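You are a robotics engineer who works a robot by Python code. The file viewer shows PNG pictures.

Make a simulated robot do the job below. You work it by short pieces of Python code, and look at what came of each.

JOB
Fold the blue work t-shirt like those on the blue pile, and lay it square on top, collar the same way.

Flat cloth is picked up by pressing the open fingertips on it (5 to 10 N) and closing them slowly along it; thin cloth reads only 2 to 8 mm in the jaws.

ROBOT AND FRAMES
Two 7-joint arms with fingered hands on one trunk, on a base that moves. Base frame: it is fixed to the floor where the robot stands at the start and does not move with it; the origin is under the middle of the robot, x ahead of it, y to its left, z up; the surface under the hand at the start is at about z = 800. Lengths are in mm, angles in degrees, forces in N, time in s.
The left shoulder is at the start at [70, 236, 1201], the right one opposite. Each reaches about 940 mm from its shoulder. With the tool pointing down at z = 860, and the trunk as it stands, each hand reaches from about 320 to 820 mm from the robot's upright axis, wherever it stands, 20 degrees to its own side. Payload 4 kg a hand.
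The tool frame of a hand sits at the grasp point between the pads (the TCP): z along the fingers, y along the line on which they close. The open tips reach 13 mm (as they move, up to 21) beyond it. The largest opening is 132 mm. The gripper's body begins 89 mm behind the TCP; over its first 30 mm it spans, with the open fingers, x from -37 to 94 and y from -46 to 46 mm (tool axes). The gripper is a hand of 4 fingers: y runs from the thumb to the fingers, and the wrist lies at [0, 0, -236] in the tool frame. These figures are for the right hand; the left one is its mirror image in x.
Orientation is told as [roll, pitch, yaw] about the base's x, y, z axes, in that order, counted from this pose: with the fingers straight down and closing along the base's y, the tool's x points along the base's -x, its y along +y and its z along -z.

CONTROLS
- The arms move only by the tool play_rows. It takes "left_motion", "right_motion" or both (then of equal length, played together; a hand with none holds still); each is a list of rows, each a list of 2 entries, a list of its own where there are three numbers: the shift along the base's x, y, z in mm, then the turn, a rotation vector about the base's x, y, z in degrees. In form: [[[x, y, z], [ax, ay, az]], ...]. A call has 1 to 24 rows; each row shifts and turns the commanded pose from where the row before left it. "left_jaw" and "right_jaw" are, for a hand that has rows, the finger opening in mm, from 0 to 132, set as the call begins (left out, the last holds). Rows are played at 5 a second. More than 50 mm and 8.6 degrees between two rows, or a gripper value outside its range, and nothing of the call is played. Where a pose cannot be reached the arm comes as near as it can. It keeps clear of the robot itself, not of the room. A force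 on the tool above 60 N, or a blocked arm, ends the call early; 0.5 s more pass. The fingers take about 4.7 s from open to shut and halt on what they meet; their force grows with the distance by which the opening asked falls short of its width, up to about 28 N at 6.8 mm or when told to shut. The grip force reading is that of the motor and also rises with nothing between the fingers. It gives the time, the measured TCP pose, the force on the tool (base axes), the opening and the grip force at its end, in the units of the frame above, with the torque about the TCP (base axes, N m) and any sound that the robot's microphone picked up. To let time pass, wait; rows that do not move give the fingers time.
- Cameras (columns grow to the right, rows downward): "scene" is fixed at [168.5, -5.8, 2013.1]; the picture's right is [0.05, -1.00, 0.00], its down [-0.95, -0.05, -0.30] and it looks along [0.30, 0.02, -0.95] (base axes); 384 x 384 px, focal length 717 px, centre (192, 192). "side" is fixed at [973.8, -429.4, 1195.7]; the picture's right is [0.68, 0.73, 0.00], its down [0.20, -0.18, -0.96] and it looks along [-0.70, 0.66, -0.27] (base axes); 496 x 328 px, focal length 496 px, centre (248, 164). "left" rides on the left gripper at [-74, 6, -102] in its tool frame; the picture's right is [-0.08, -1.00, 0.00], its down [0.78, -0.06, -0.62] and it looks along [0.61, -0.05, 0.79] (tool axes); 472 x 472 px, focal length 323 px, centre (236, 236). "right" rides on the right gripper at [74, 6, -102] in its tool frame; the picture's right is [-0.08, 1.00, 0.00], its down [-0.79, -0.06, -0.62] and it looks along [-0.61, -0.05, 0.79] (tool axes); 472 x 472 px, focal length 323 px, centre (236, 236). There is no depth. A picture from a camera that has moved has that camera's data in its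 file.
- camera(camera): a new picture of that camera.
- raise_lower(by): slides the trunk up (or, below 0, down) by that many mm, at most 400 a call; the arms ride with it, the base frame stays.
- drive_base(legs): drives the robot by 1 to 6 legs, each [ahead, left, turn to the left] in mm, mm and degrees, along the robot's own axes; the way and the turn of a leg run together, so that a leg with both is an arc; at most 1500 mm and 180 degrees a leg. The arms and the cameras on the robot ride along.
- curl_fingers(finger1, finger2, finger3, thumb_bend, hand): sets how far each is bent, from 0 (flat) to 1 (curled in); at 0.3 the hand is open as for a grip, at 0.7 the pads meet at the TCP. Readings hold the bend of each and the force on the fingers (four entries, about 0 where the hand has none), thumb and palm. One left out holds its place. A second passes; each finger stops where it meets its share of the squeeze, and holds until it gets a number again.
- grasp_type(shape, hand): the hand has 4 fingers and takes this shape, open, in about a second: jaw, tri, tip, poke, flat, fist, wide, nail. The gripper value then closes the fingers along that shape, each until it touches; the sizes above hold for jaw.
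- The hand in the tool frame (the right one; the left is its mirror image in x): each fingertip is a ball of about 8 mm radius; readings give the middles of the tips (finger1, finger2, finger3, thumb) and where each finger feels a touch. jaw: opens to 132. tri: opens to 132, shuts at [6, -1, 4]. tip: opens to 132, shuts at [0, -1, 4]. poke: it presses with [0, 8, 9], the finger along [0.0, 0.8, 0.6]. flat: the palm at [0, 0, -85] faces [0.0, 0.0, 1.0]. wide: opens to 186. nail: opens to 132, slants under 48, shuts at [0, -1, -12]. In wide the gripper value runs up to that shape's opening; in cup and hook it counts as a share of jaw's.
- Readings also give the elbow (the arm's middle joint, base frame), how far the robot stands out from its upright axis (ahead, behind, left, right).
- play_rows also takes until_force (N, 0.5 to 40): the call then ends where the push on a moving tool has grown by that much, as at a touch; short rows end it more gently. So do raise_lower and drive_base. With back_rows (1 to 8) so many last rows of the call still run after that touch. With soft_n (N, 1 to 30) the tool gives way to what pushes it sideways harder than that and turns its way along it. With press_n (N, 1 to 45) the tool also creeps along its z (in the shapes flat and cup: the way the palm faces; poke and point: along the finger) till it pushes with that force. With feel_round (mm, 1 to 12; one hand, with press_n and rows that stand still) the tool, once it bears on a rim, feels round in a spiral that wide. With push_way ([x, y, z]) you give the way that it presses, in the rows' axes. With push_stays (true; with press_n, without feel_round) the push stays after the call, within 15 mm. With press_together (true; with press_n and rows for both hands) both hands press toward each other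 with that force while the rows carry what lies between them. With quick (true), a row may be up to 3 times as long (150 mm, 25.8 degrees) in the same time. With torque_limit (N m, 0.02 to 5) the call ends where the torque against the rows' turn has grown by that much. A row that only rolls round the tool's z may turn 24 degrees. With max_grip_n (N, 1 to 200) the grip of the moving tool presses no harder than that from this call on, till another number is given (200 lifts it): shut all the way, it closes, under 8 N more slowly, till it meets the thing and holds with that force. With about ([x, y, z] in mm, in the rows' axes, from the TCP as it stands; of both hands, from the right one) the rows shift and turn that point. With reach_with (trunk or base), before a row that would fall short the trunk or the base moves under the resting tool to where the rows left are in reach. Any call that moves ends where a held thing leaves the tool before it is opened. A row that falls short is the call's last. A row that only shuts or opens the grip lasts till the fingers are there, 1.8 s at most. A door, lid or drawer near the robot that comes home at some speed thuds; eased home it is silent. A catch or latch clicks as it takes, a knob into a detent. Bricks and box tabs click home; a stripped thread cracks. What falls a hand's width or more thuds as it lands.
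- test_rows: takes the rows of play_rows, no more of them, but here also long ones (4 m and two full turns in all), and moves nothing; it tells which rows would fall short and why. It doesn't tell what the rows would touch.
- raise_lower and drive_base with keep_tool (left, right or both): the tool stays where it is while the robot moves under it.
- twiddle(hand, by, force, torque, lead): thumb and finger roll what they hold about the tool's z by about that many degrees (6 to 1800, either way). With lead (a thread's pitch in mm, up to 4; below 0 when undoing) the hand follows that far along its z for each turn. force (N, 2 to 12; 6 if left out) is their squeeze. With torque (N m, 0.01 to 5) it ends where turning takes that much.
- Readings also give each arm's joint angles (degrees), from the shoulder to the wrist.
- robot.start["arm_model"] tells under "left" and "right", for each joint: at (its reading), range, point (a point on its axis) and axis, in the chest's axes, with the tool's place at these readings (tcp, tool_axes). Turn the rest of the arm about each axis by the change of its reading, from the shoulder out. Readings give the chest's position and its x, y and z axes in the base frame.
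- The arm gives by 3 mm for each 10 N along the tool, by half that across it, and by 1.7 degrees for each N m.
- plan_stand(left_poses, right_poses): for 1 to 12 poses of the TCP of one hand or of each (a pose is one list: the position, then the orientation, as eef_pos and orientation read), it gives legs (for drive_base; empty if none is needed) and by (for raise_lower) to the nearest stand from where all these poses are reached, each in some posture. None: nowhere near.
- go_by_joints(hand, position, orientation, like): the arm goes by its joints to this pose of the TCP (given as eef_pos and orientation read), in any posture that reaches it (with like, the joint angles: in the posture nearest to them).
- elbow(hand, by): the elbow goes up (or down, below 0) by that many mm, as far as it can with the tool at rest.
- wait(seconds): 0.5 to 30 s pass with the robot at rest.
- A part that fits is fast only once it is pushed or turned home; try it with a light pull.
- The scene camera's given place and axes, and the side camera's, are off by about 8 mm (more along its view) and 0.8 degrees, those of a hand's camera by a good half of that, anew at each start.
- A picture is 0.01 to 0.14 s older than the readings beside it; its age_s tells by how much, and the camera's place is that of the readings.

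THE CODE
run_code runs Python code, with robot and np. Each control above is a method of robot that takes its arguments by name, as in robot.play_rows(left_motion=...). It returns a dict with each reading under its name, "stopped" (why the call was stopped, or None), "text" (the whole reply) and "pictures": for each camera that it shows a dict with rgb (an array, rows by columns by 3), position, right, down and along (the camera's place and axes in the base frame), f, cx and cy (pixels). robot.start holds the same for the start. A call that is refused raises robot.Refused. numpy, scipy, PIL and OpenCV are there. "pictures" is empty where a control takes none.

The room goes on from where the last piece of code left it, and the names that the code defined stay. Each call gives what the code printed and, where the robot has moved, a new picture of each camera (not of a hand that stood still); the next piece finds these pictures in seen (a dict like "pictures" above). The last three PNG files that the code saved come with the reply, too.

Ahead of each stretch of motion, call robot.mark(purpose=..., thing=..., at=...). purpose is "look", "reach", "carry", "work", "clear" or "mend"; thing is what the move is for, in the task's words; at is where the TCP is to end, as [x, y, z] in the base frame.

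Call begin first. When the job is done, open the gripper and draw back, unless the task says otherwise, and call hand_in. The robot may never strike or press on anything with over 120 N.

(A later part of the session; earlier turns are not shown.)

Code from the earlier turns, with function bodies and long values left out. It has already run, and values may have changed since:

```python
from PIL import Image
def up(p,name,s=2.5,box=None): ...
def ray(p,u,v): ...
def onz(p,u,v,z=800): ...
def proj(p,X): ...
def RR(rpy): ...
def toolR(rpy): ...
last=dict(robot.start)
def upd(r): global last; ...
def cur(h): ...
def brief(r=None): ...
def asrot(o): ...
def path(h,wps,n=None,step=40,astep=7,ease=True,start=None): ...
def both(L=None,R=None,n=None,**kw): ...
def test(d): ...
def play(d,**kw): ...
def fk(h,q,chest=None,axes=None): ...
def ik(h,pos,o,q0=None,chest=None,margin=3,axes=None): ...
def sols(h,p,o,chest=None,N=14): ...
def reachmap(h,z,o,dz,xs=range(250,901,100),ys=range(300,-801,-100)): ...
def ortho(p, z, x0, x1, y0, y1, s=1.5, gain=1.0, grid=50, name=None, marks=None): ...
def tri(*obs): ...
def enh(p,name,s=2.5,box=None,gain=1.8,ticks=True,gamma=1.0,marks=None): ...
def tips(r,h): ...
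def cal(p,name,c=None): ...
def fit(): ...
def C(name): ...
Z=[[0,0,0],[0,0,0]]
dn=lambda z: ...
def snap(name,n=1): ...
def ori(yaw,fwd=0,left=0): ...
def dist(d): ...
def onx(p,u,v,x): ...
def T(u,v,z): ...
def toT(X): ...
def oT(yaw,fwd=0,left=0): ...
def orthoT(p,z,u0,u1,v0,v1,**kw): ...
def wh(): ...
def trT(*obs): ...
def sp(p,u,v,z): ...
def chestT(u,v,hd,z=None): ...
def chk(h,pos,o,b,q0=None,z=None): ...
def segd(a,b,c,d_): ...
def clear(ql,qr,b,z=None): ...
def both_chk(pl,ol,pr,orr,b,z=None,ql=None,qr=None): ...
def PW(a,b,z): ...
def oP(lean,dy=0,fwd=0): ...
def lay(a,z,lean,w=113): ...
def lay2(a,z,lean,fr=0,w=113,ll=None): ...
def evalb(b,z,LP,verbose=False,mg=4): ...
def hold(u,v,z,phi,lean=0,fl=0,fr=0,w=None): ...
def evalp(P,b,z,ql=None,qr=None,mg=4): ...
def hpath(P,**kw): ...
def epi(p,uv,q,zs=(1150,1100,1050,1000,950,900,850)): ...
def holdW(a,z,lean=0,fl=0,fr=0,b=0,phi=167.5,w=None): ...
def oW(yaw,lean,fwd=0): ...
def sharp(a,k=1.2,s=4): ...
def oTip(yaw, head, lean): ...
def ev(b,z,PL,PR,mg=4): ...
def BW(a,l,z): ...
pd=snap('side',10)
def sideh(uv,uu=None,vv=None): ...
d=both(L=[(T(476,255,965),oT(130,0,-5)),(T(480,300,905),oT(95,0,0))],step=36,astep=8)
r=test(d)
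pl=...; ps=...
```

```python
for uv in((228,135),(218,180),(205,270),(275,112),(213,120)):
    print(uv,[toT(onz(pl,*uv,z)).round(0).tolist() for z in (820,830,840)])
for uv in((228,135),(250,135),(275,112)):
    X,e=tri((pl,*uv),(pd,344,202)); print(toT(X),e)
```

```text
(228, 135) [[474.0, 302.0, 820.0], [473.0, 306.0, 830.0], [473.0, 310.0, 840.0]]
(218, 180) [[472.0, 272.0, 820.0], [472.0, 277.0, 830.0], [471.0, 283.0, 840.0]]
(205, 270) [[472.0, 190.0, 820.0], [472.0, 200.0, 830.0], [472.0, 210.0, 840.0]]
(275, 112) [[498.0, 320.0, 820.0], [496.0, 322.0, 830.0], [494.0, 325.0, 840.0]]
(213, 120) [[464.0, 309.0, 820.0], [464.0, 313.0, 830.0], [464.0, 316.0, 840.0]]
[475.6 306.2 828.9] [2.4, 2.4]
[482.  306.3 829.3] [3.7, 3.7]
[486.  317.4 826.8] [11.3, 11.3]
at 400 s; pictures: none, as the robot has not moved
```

```python
d=both(L=[(T(474,291,860),oT(90)),(T(474,290,826),None)],step=22)
play(d,left_jaw=42)
play({'left_motion':[Z]*9},left_jaw=0); print(last['left_fingertips'])
d=both(L=[(T(460,284,862),None),(T(426,272,884),None)],step=18); play(d)
pl=snap('left',6); pd=snap('side',6)
Image.fromarray(sharp(enh(pl,None,2.4,None,2.6),0.6,4)).save('l.png')
Image.fromarray(sharp(enh(pd,None,5,(230,150,460,310),2.4,gamma=0.9),0.6,5)).save('d.png')
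```

```text
t 402.7 stopped None
  left [388.5, 398.8, 827.3] [0.1, -0.1, 104.4] F [-0.6, -0.1, 0.5] open 41.6 grip 0.1 J [89.1, 73.8, -121.9, 92.8, -57.2, -1.9, -71.7]
  right [618.3, -375.8, 1010.4] [0.2, -0.1, 49.7] F [-0.7, 0.1, -0.9] open 59.5 grip 0.0 J [116.0, 56.1, -121.6, 119.6, -74.4, 7.7, 25.6]
t 406.7 stopped None
  left [388.2, 398.5, 827.2] [0.1, -0.1, 104.4] F [-0.5, -0.6, 0.7] open 0.0 grip 27.9 J [89.1, 73.8, -121.9, 92.9, -57.2, -2.0, -71.7]
  right [618.3, -375.8, 1010.4] [0.2, -0.1, 49.7] F [-0.6, 0.1, -0.9] open 59.5 grip 0.1 J [116.0, 56.1, -121.6, 119.6, -74.4, 7.7, 25.6]
[[-22.8, -11.5, -2.4], [0.4, 16.6, 7.5], [22.8, -9.6, 0.0], [0.0, 1.2, 2.0]]
t 408.5 stopped None
  left [345.8, 368.8, 884.1] [0.0, -0.2, 104.4] F [-0.3, -0.3, 0.0] open 0.0 grip 28.3 J [95.2, 85.0, -117.5, 108.4, -68.5, -6.7, -68.2]
  right [618.3, -375.8, 1010.4] [0.2, -0.1, 49.7] F [-0.8, 0.2, -0.8] open 59.5 grip 0.1 J [116.0, 56.1, -121.6, 119.5, -74.4, 7.7, 25.5]
at 409 s; pictures: scene, left, side, l.png, d.png
```

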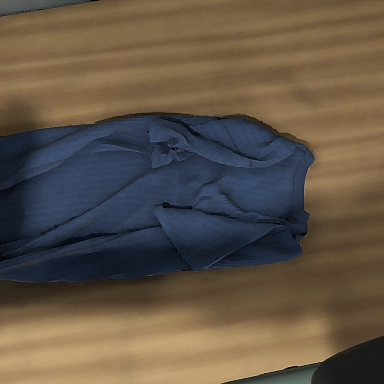

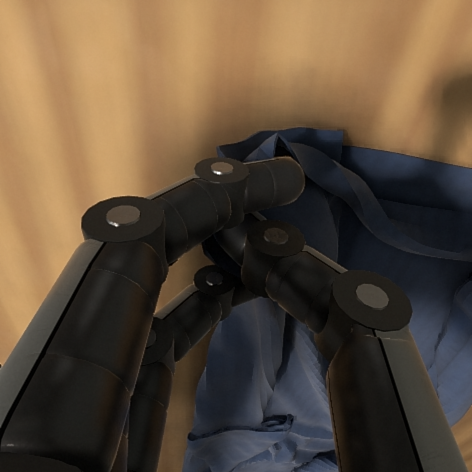

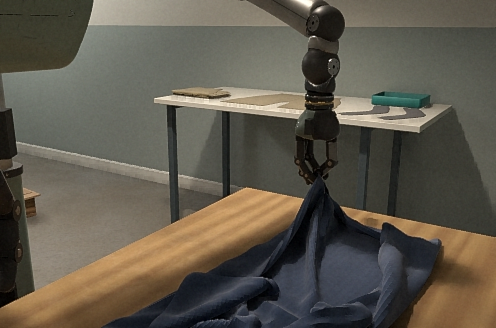

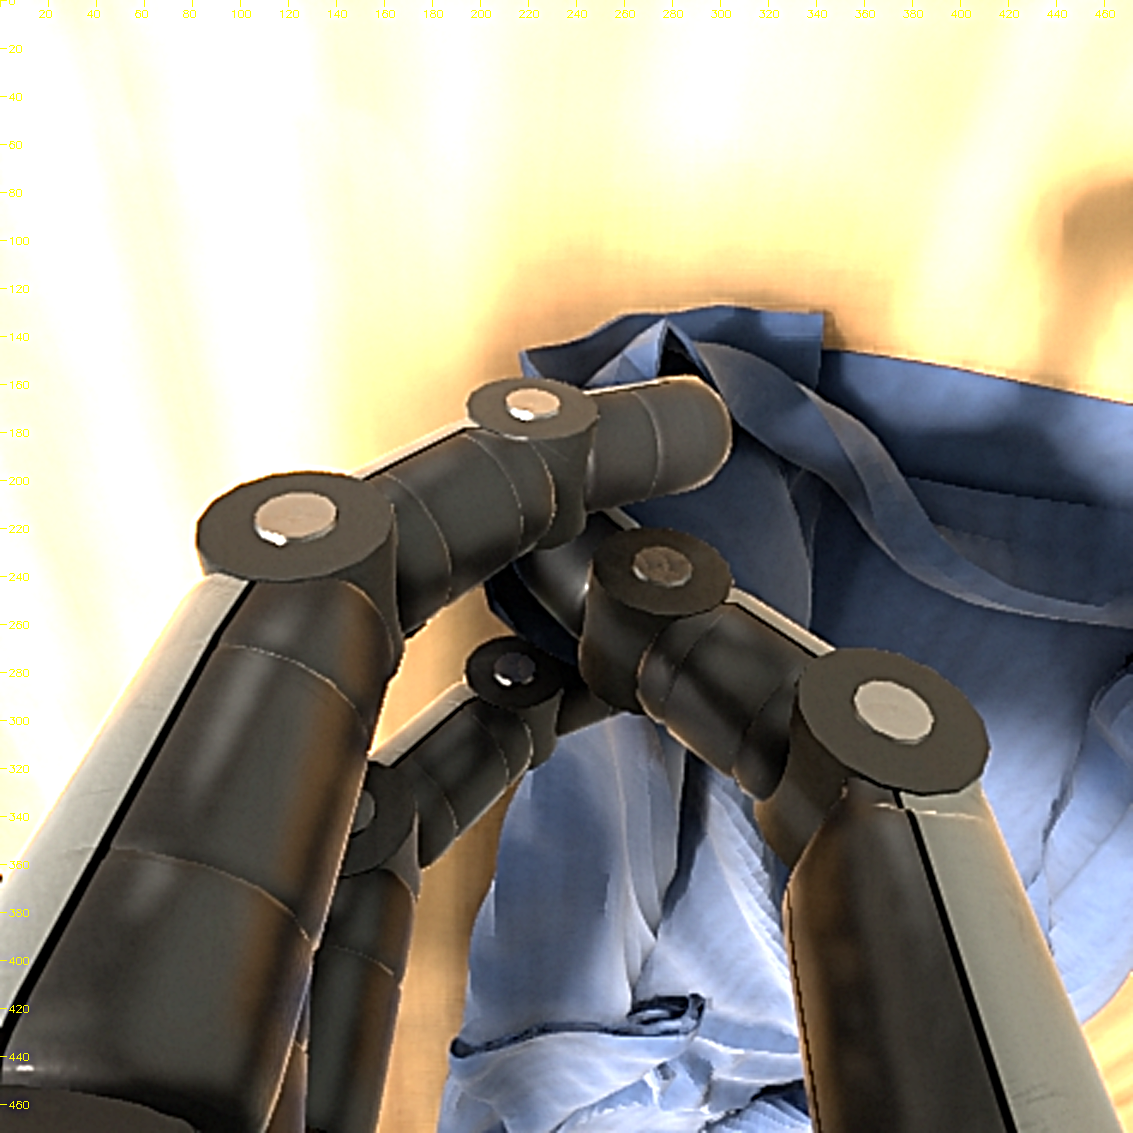

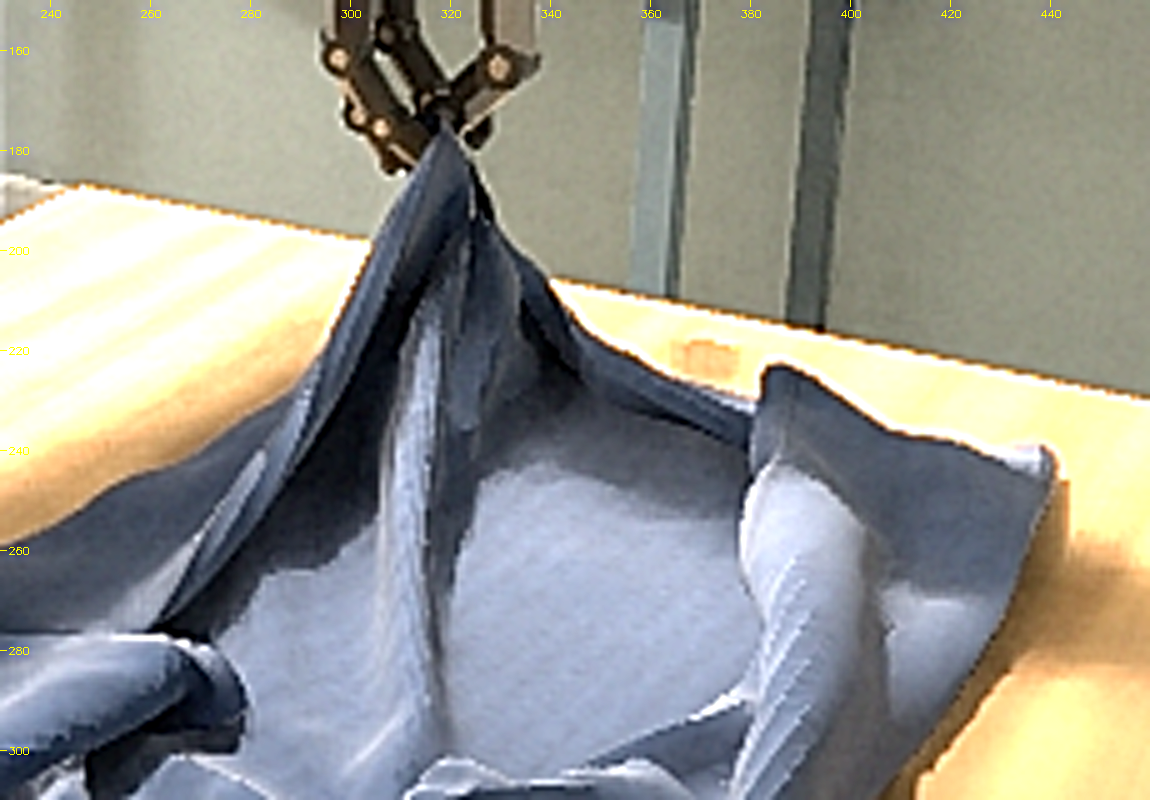

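```python
d=both(L=[(T(388,256,872),None),(T(364,249,850),None)],step=20); play(d)
pd=snap('side',4); a=enh(pd,None,3.2,(230,150,460,310),2.4,gamma=0.9)
d=both(L=[(T(395,248,870),None),(T(430,248,880),None),(T(478,247,864),oT(90,-6)),(T(503,246,831),oT(90,-10))],step=20)
r=test(d)
if 'short' not in r['text']:
    play(d)
    pl=snap('left',6); pd=snap('side',4); ps=snap('scene',6)
    Image.fromarray(sharp(enh(pl,None,2.2,None,2.6),0.6,4)).save('l.png')
    Image.fromarray(np.hstack([a,enh(pd,None,3.2,(230,150,460,310),2.4,gamma=0.9)])).save('d.png')
    Image.fromarray(sharp(orthoT(ps,820,340,760,-400,240,s=2,gain=1.9),0.6,5)).save('s.png')
```

```text
t 410.5 stopped None
  left [290.6, 330.9, 849.7] [0.1, -0.1, 104.4] F [-0.2, 0.1, 0.2] open 0.0 grip 28.5 J [89.3, 90.9, -120.1, 117.3, -62.1, -13.8, -67.2]
  right [618.3, -375.8, 1010.4] [0.2, -0.1, 49.7] F [-0.6, -0.1, -0.8] open 59.5 grip 0.0 J [116.0, 56.0, -121.6, 119.5, -74.4, 7.7, 25.5]
every row is in reach
left fingertips at the last pose, as now bent (base frame): [[432.0, 388.0, 831.0], [410.0, 359.0, 825.0], [443.0, 343.0, 830.0], [425.0, 362.0, 829.0]]
t 413.2 stopped None
  left [427.2, 362.5, 830.5] [10.0, 0.1, 104.0] F [-0.3, 0.5, 0.9] open 0.0 grip 28.2 J [87.2, 59.5, -119.4, 82.6, -67.2, 6.4, -67.2]
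  right [618.3, -376.0, 1010.4] [0.2, -0.2, 49.7] F [-0.5, 0.3, -1.1] open 59.5 grip 0.1 J [116.2, 56.2, -121.6, 119.8, -74.5, 7.7, 25.6]
at 413 s; pictures: scene, left, side, l.png, d.png, s.png
```

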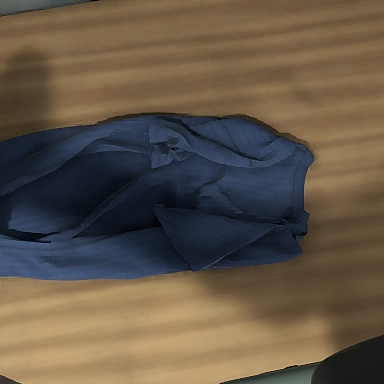

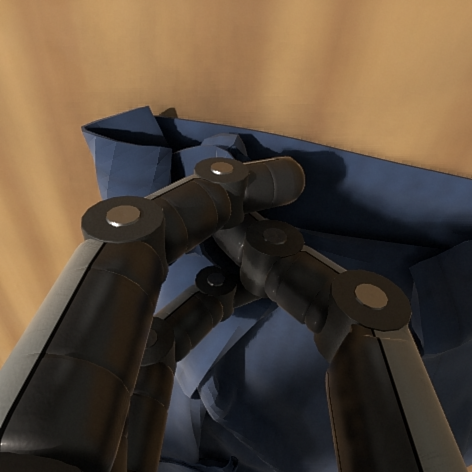

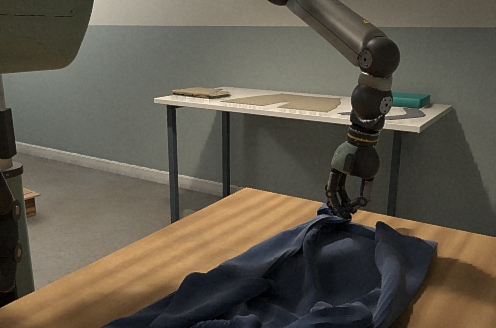

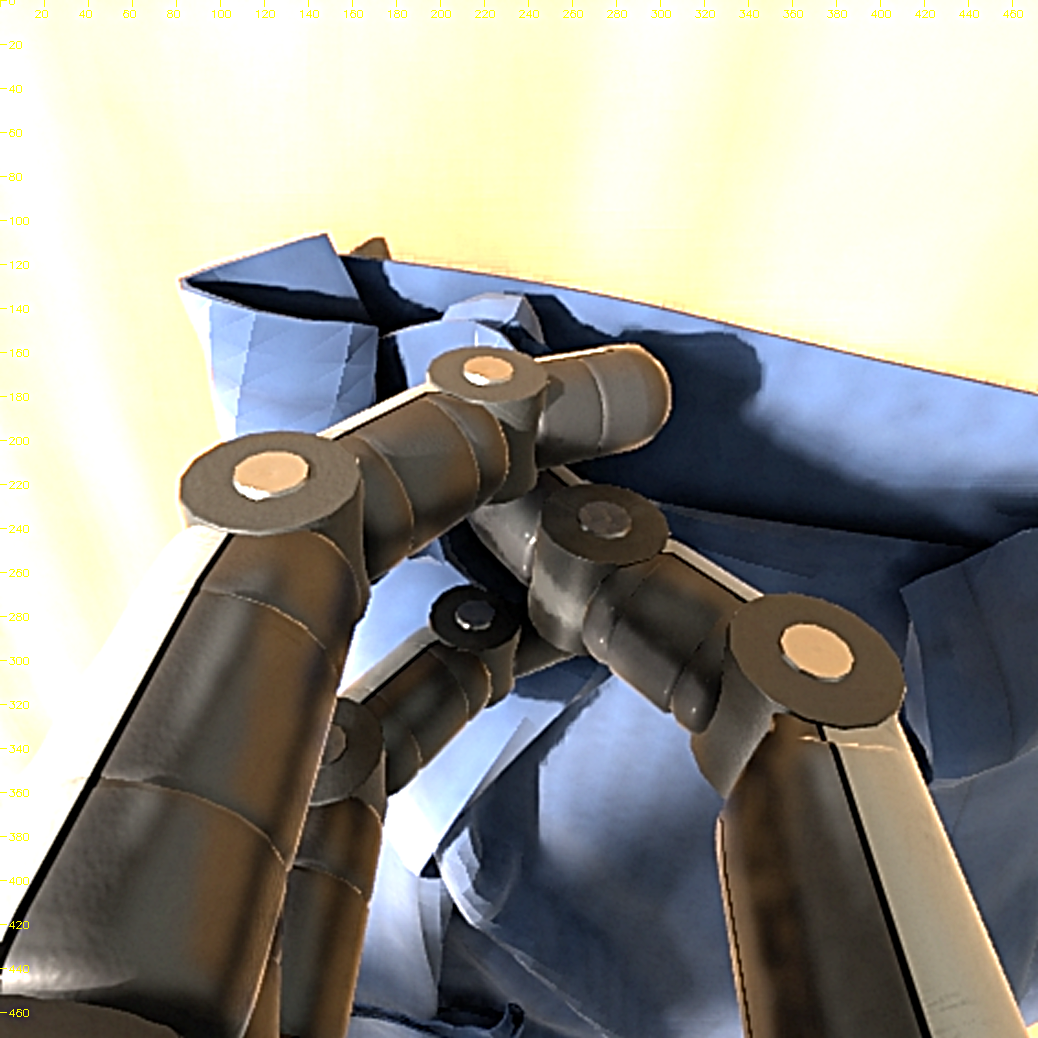

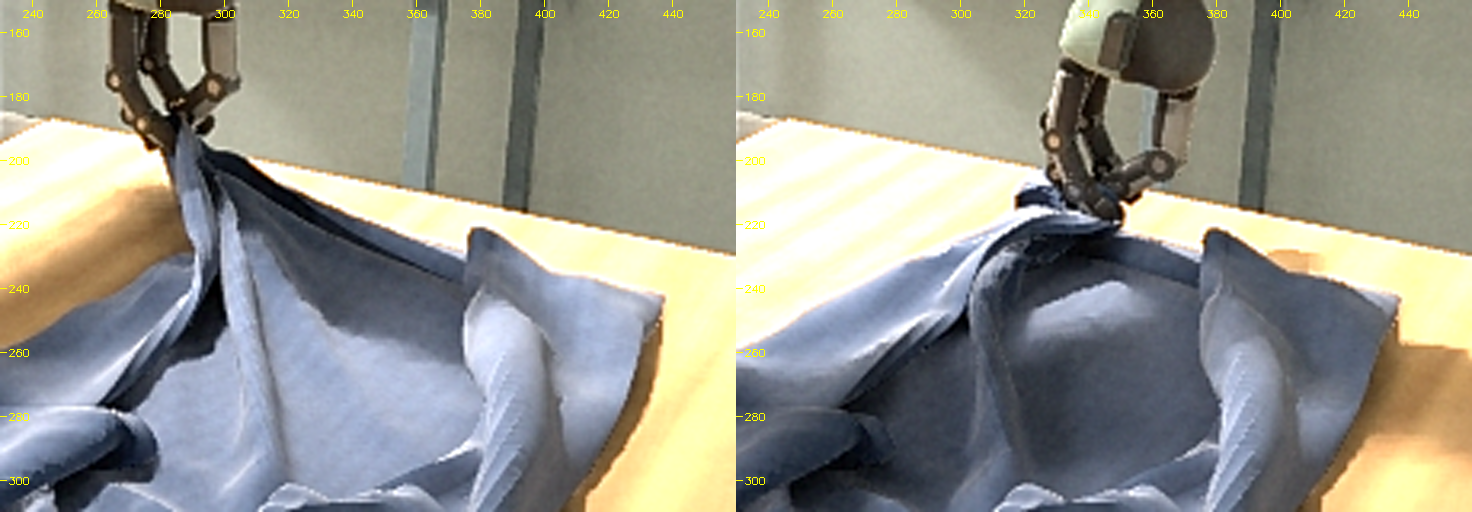

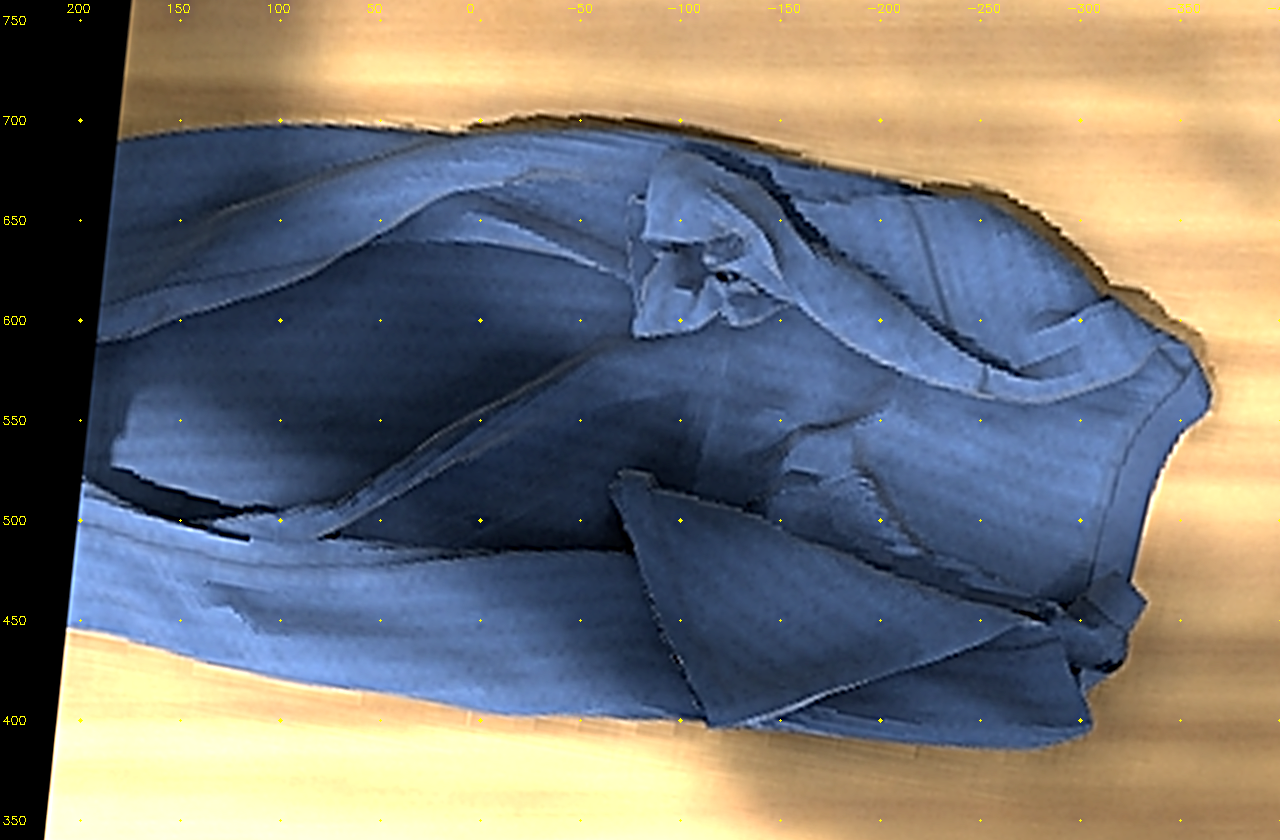

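```python
play(both(L=[(T(513,246,834),oT(90,-6))],n=8,ease=False),left_jaw=46)
robot.mark(purpose="mend", thing="blue work t-shirt (far flap and far sleeve)", at=T(655,40,835).round().tolist())
d=both(L=[(T(516,246,885),oT(90,-2)),(T(570,190,930),oT(90)),(T(650,50,915),oT(90))],
       R=[(T(540,-400,990),oT(55)),(T(590,-250,950),oT(78)),(T(625,-125,915),oT(90))],step=38,astep=8)
r=test(d)
if 'short' not in r['text']:
    play(d,left_jaw=60,right_jaw=60)
    pl=snap('left',6); pr=snap('right',6); pd=snap('side',4); ps=snap('scene',6)
    Image.fromarray(sharp(enh(pl,None,2.6,(40,0,472,400),2.8),0.6,4)).save('l.png')
    Image.fromarray(sharp(enh(pr,None,2.6,(0,0,432,400),2.2),0.6,4)).save('r.png')
    enh(pd,'d.png',3.2,(130,150,480,328),2.4,gamma=0.9)
```

```text
t 415.4 stopped None
  left [436.1, 365.5, 833.8] [6.0, 0.2, 104.5] F [-0.4, -0.3, 0.6] open 45.2 grip 0.0 J [87.5, 61.9, -118.4, 85.3, -64.6, 3.7, -66.4]
  right [618.3, -376.1, 1010.3] [0.2, -0.1, 49.7] F [-0.7, 0.5, -0.8] open 59.5 grip 0.1 J [116.1, 56.2, -121.6, 119.7, -74.5, 7.7, 25.6]
every row is in reach
left fingertips at the last pose, as now bent (base frame): [[581.0, 223.0, 910.0], [586.0, 201.0, 909.0], [592.0, 179.0, 910.0], [648.0, 217.0, 911.0]]
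right fingertips at the last pose, as now bent (base frame): [[605.0, 2.0, 909.0], [599.0, 24.0, 910.0], [594.0, 46.0, 910.0], [675.0, 43.0, 910.0]]
t 419.2 stopped None
  left [617.1, 209.2, 915.3] [-0.2, -0.1, 104.5] F [-0.7, -0.1, 0.3] open 58.7 grip 0.1 J [92.8, 36.1, -110.6, 79.1, -71.5, 5.3, -46.6]
  right [636.4, 33.9, 915.0] [-0.1, 0.1, 104.3] F [-0.4, 0.1, -0.8] open 59.5 grip 0.0 J [96.1, -15.1, -123.6, 56.5, -62.6, 23.4, -13.9]
at 419 s; pictures: scene, right, left, side, l.png, r.png, d.png
```

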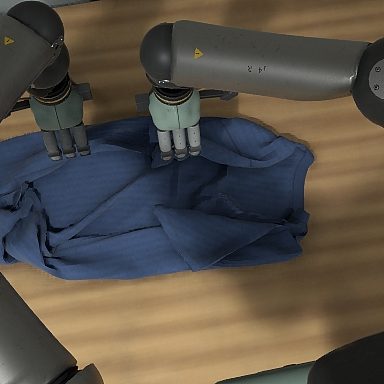

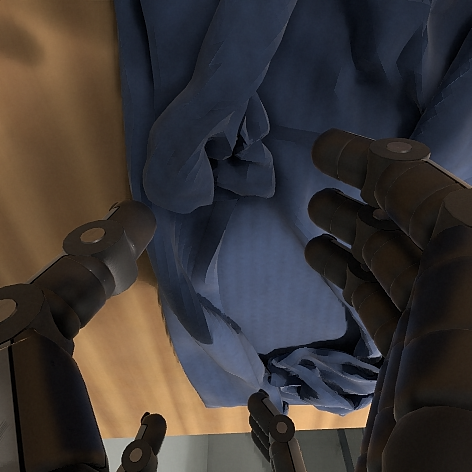

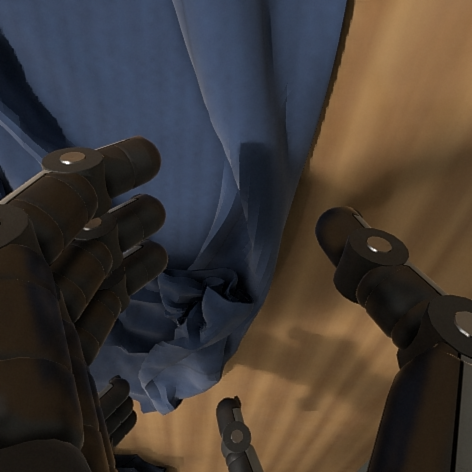

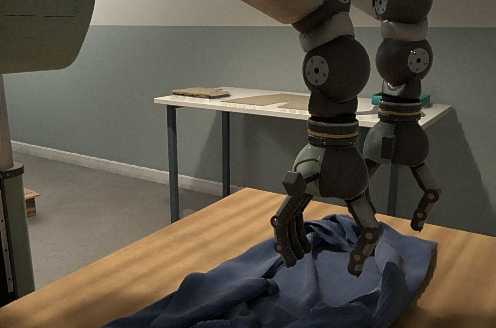

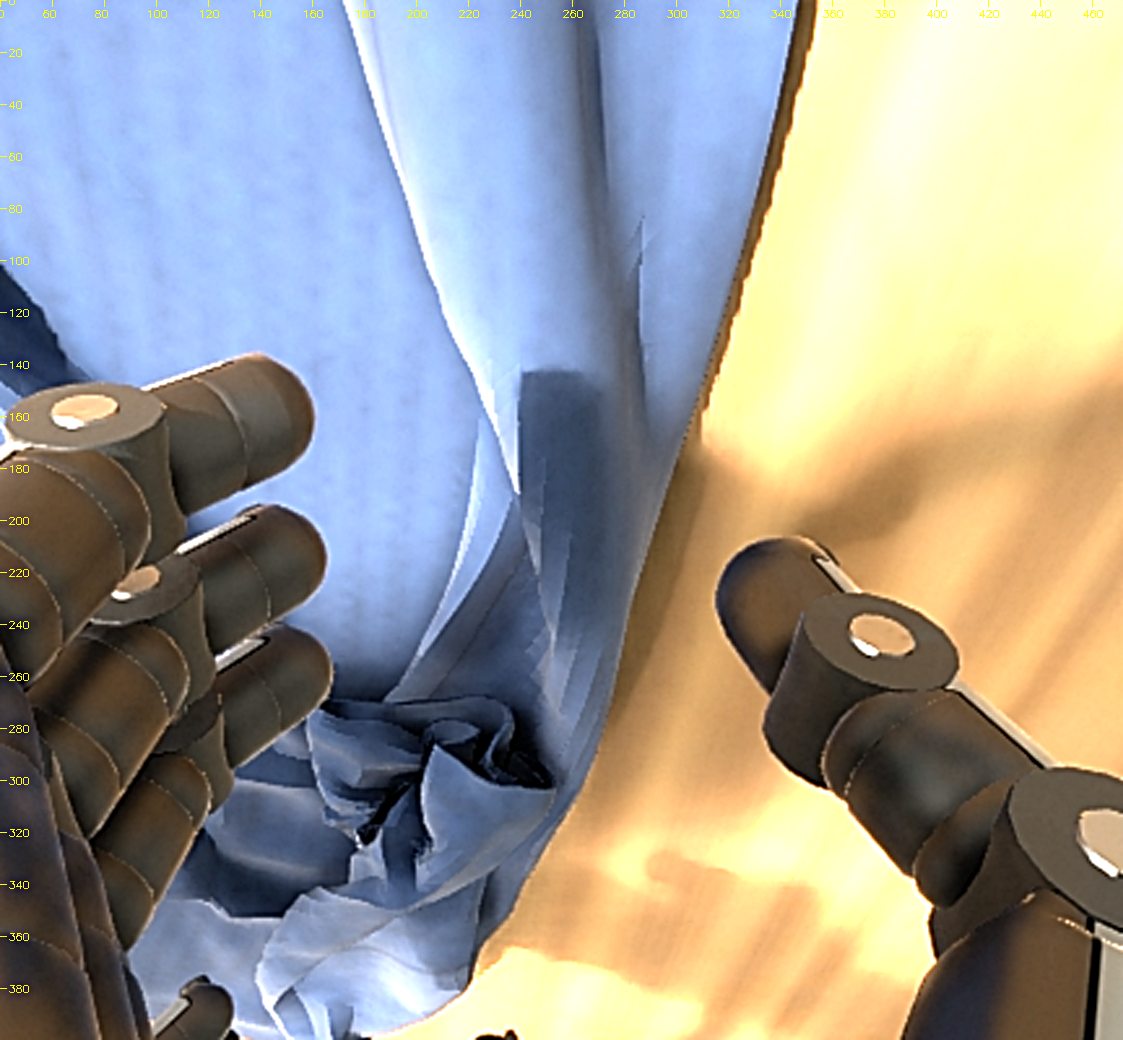

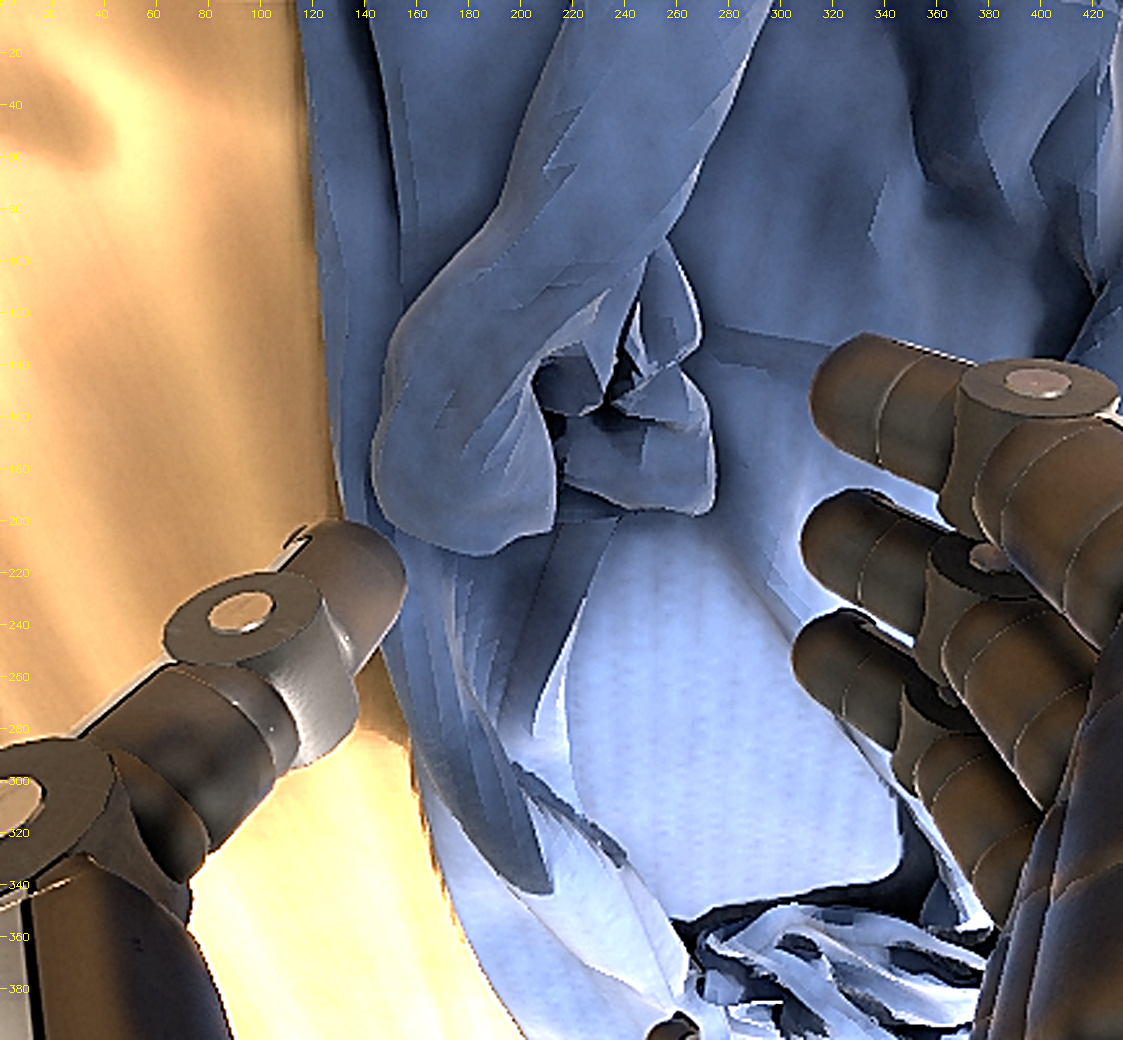

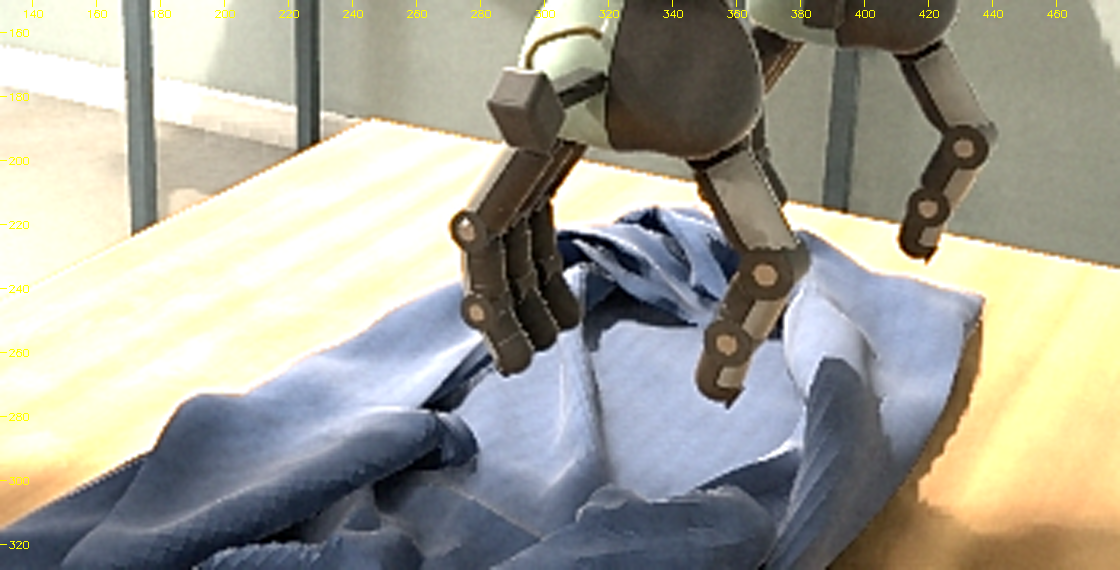

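```python
ps=snap('scene',12)
Image.fromarray(sharp(orthoT(ps,825,340,760,-200,240,s=2.8,gain=2.0),0.6,5)).save('s.png')
def tT(*o):
    X,e=tri(*o); return toT(X).round(0),e
print('sleeve top corner',tT((pl,208,286),(pr,212,203)))
print('sleeve far',tT((pl,253,303),(pr,150,198)))
print('sleeve low corner',tT((pl,159,273),(pr,272,197)))
print('shadow corner on ridge',tT((pl,240,143),(pr,212,343)))
print('ridge/seam cross',tT((pl,238,190),(pr,198,293)))
```

```text
sleeve top corner (array([640., -83., 827.]), [3.6, 3.6])
sleeve far (array([679., -94., 833.]), [3.2, 3.2])
sleeve low corner (array([598., -78., 818.]), [4.1, 4.1])
shadow corner on ridge (array([655.,  53., 844.]), [4.2, 4.2])
ridge/seam cross (array([661.,  10., 823.]), [6.9, 6.9])
at 419 s; pictures: s.png
```

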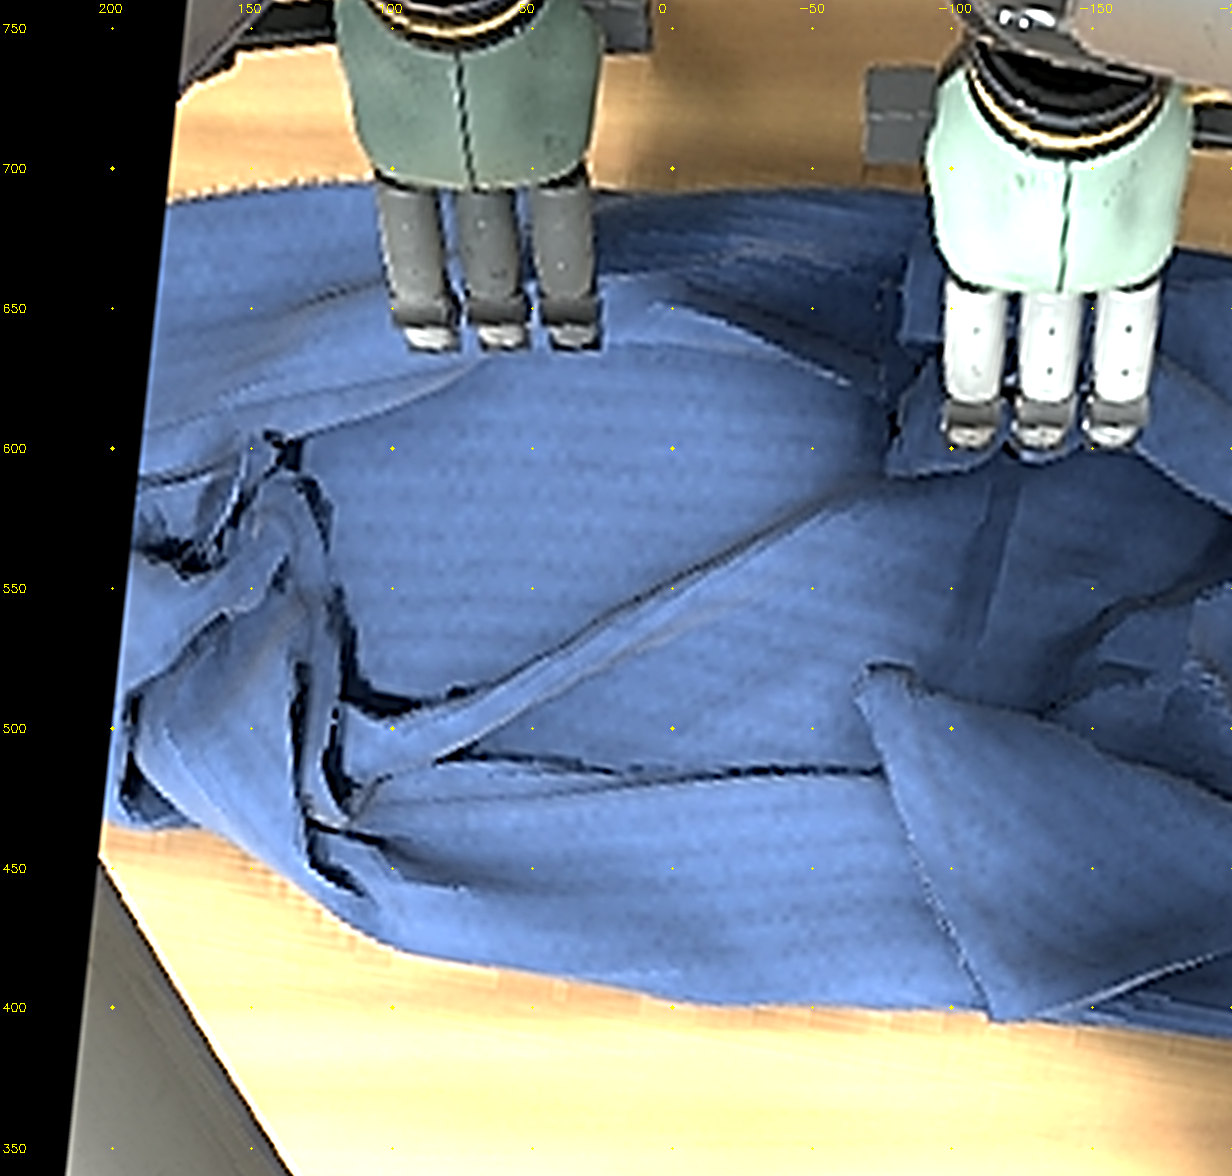

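```python
robot.mark(purpose="mend", thing="blue work t-shirt (near hem corner)", at=T(588,142,830).round().tolist())
r=upd(robot.grasp_type(shape='tip',hand='left')); print(last['left_fingertips'],last['left_opening'])
d=both(L=[(T(590,150,910),oT(90))],step=30)
play(d,left_jaw=56); print(last['left_fingertips'])
pl=snap('left',6); pr=snap('right',6); pd=snap('side',4); ps=snap('scene',6)
Image.fromarray(sharp(enh(pl,None,2.8,(0,0,472,380),2.6),0.6,4)).save('l.png')
Image.fromarray(sharp(enh(pr,None,7,(200,320,400,440),1.8),0.6,4)).save('r.png')
```

```text
[[-22.8, 95.7, -6.9], [-0.5, 73.6, 6.2], [23.2, 96.4, -6.8], [-0.1, -71.9, 5.2]] 131.5
t 421.8 stopped None
  left [535.0, 291.5, 909.7] [-0.2, 0.0, 104.5] F [-0.6, 0.0, 0.4] open 62.1 grip 10.6 J [93.7, 53.4, -111.8, 90.4, -70.8, 1.7, -53.3]
  right [636.4, 33.1, 913.9] [0.0, 0.1, 104.2] F [-0.7, 0.3, -1.0] open 59.5 grip 0.1 J [96.0, -15.0, -123.6, 56.5, -62.5, 23.3, -14.0]
[[-23.6, 103.9, -12.6], [0.5, 37.1, 5.0], [23.4, 102.1, -11.6], [0.2, -42.9, 3.7]]
at 422 s; pictures: scene, left, side, l.png, r.png
```

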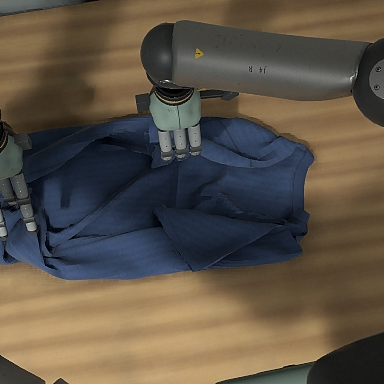

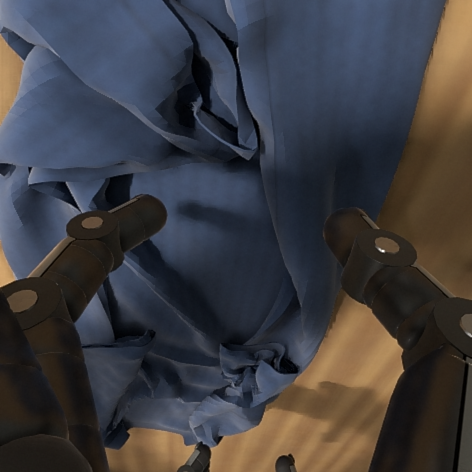

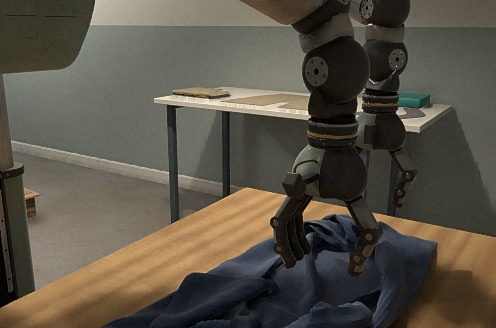

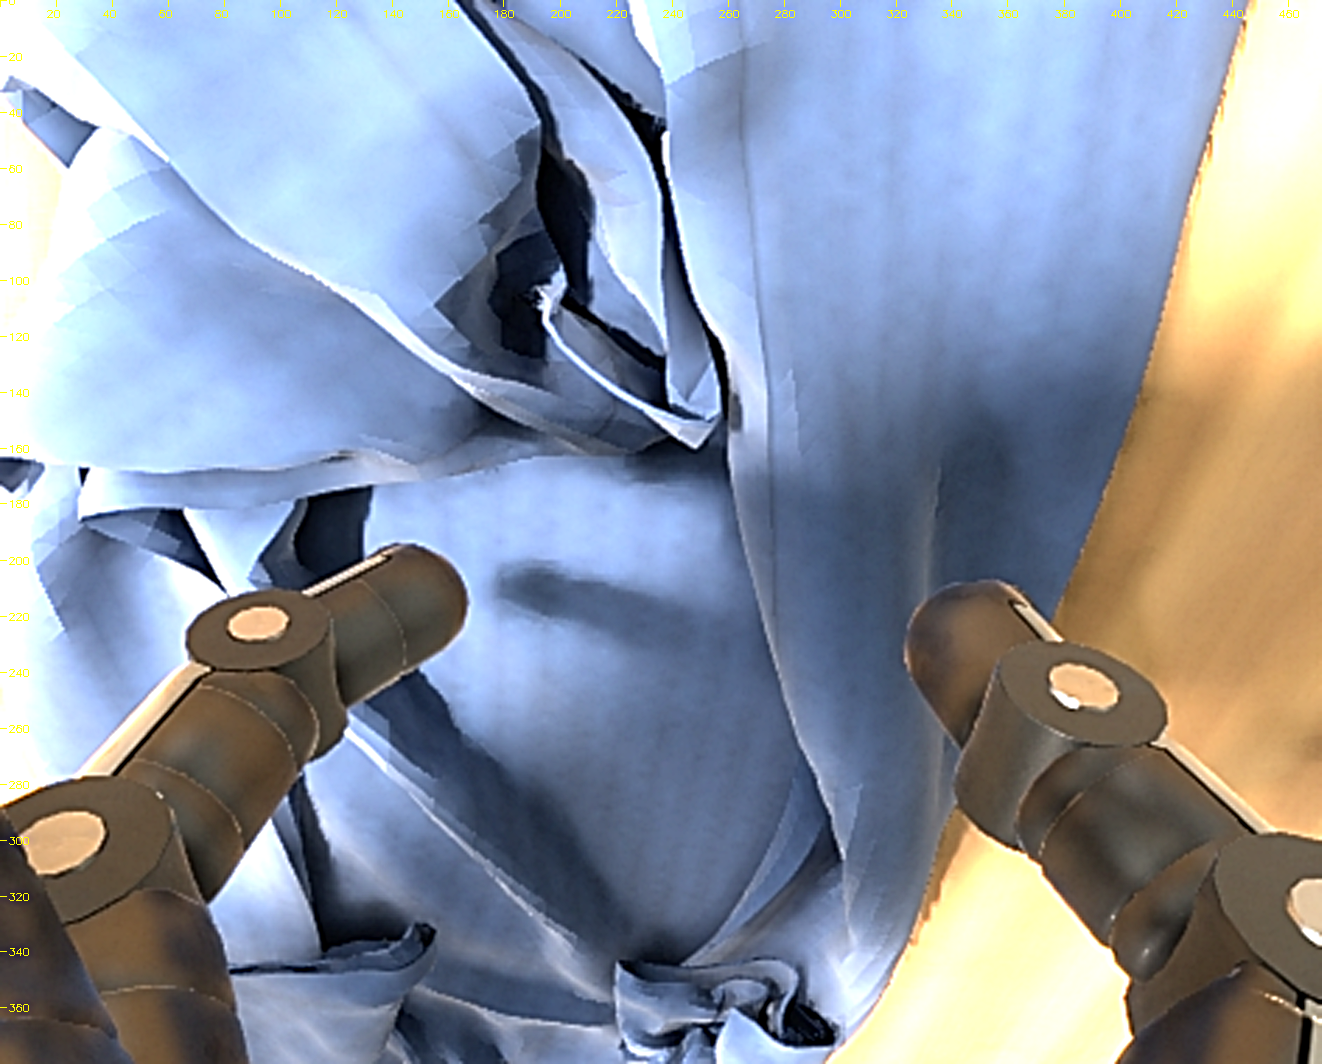

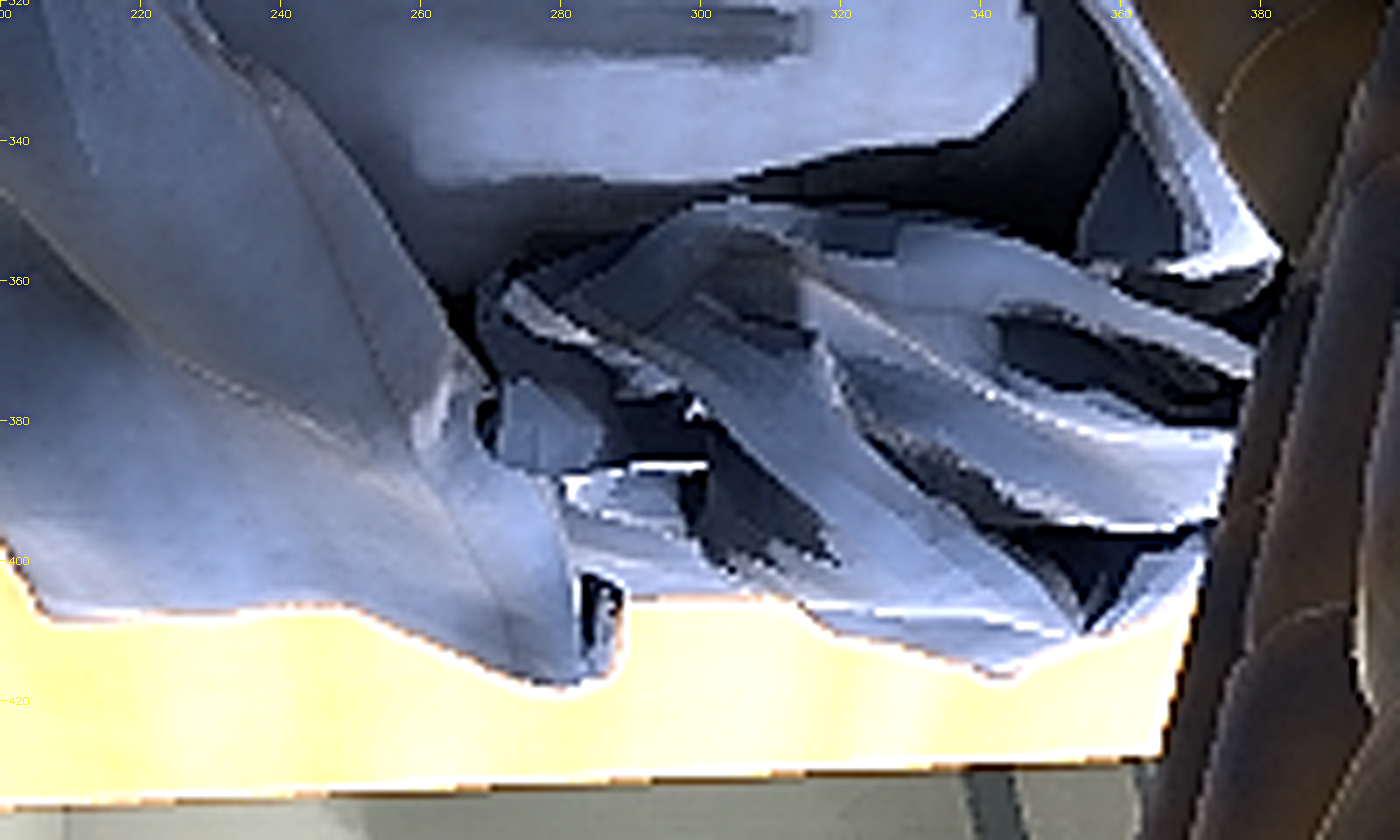

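```python
print('tip',tT((pl,195,104),(pr,299,378)))
print('apex',tT((pl,250,158),(pr,272,361)))
print('ridge',tT((pl,160,135),(pr,314,359)))
print('far corner',[toT(onz(pr,282,417,z)).round(0) for z in (830,840,850)])
Image.fromarray(sharp(enh(pl,None,7,(120,0,300,190),2.2),0.6,6)).save('l.png')
```

```text
tip (array([569., 166., 818.]), [4.4, 4.4])
apex (array([602., 134., 814.]), [2.0, 2.0])
ridge (array([549., 143., 810.]), [7.0, 7.0])
far corner [array([594., 238., 830.]), array([596., 214., 840.]), array([597., 190., 850.])]
at 422 s; pictures: l.png
```

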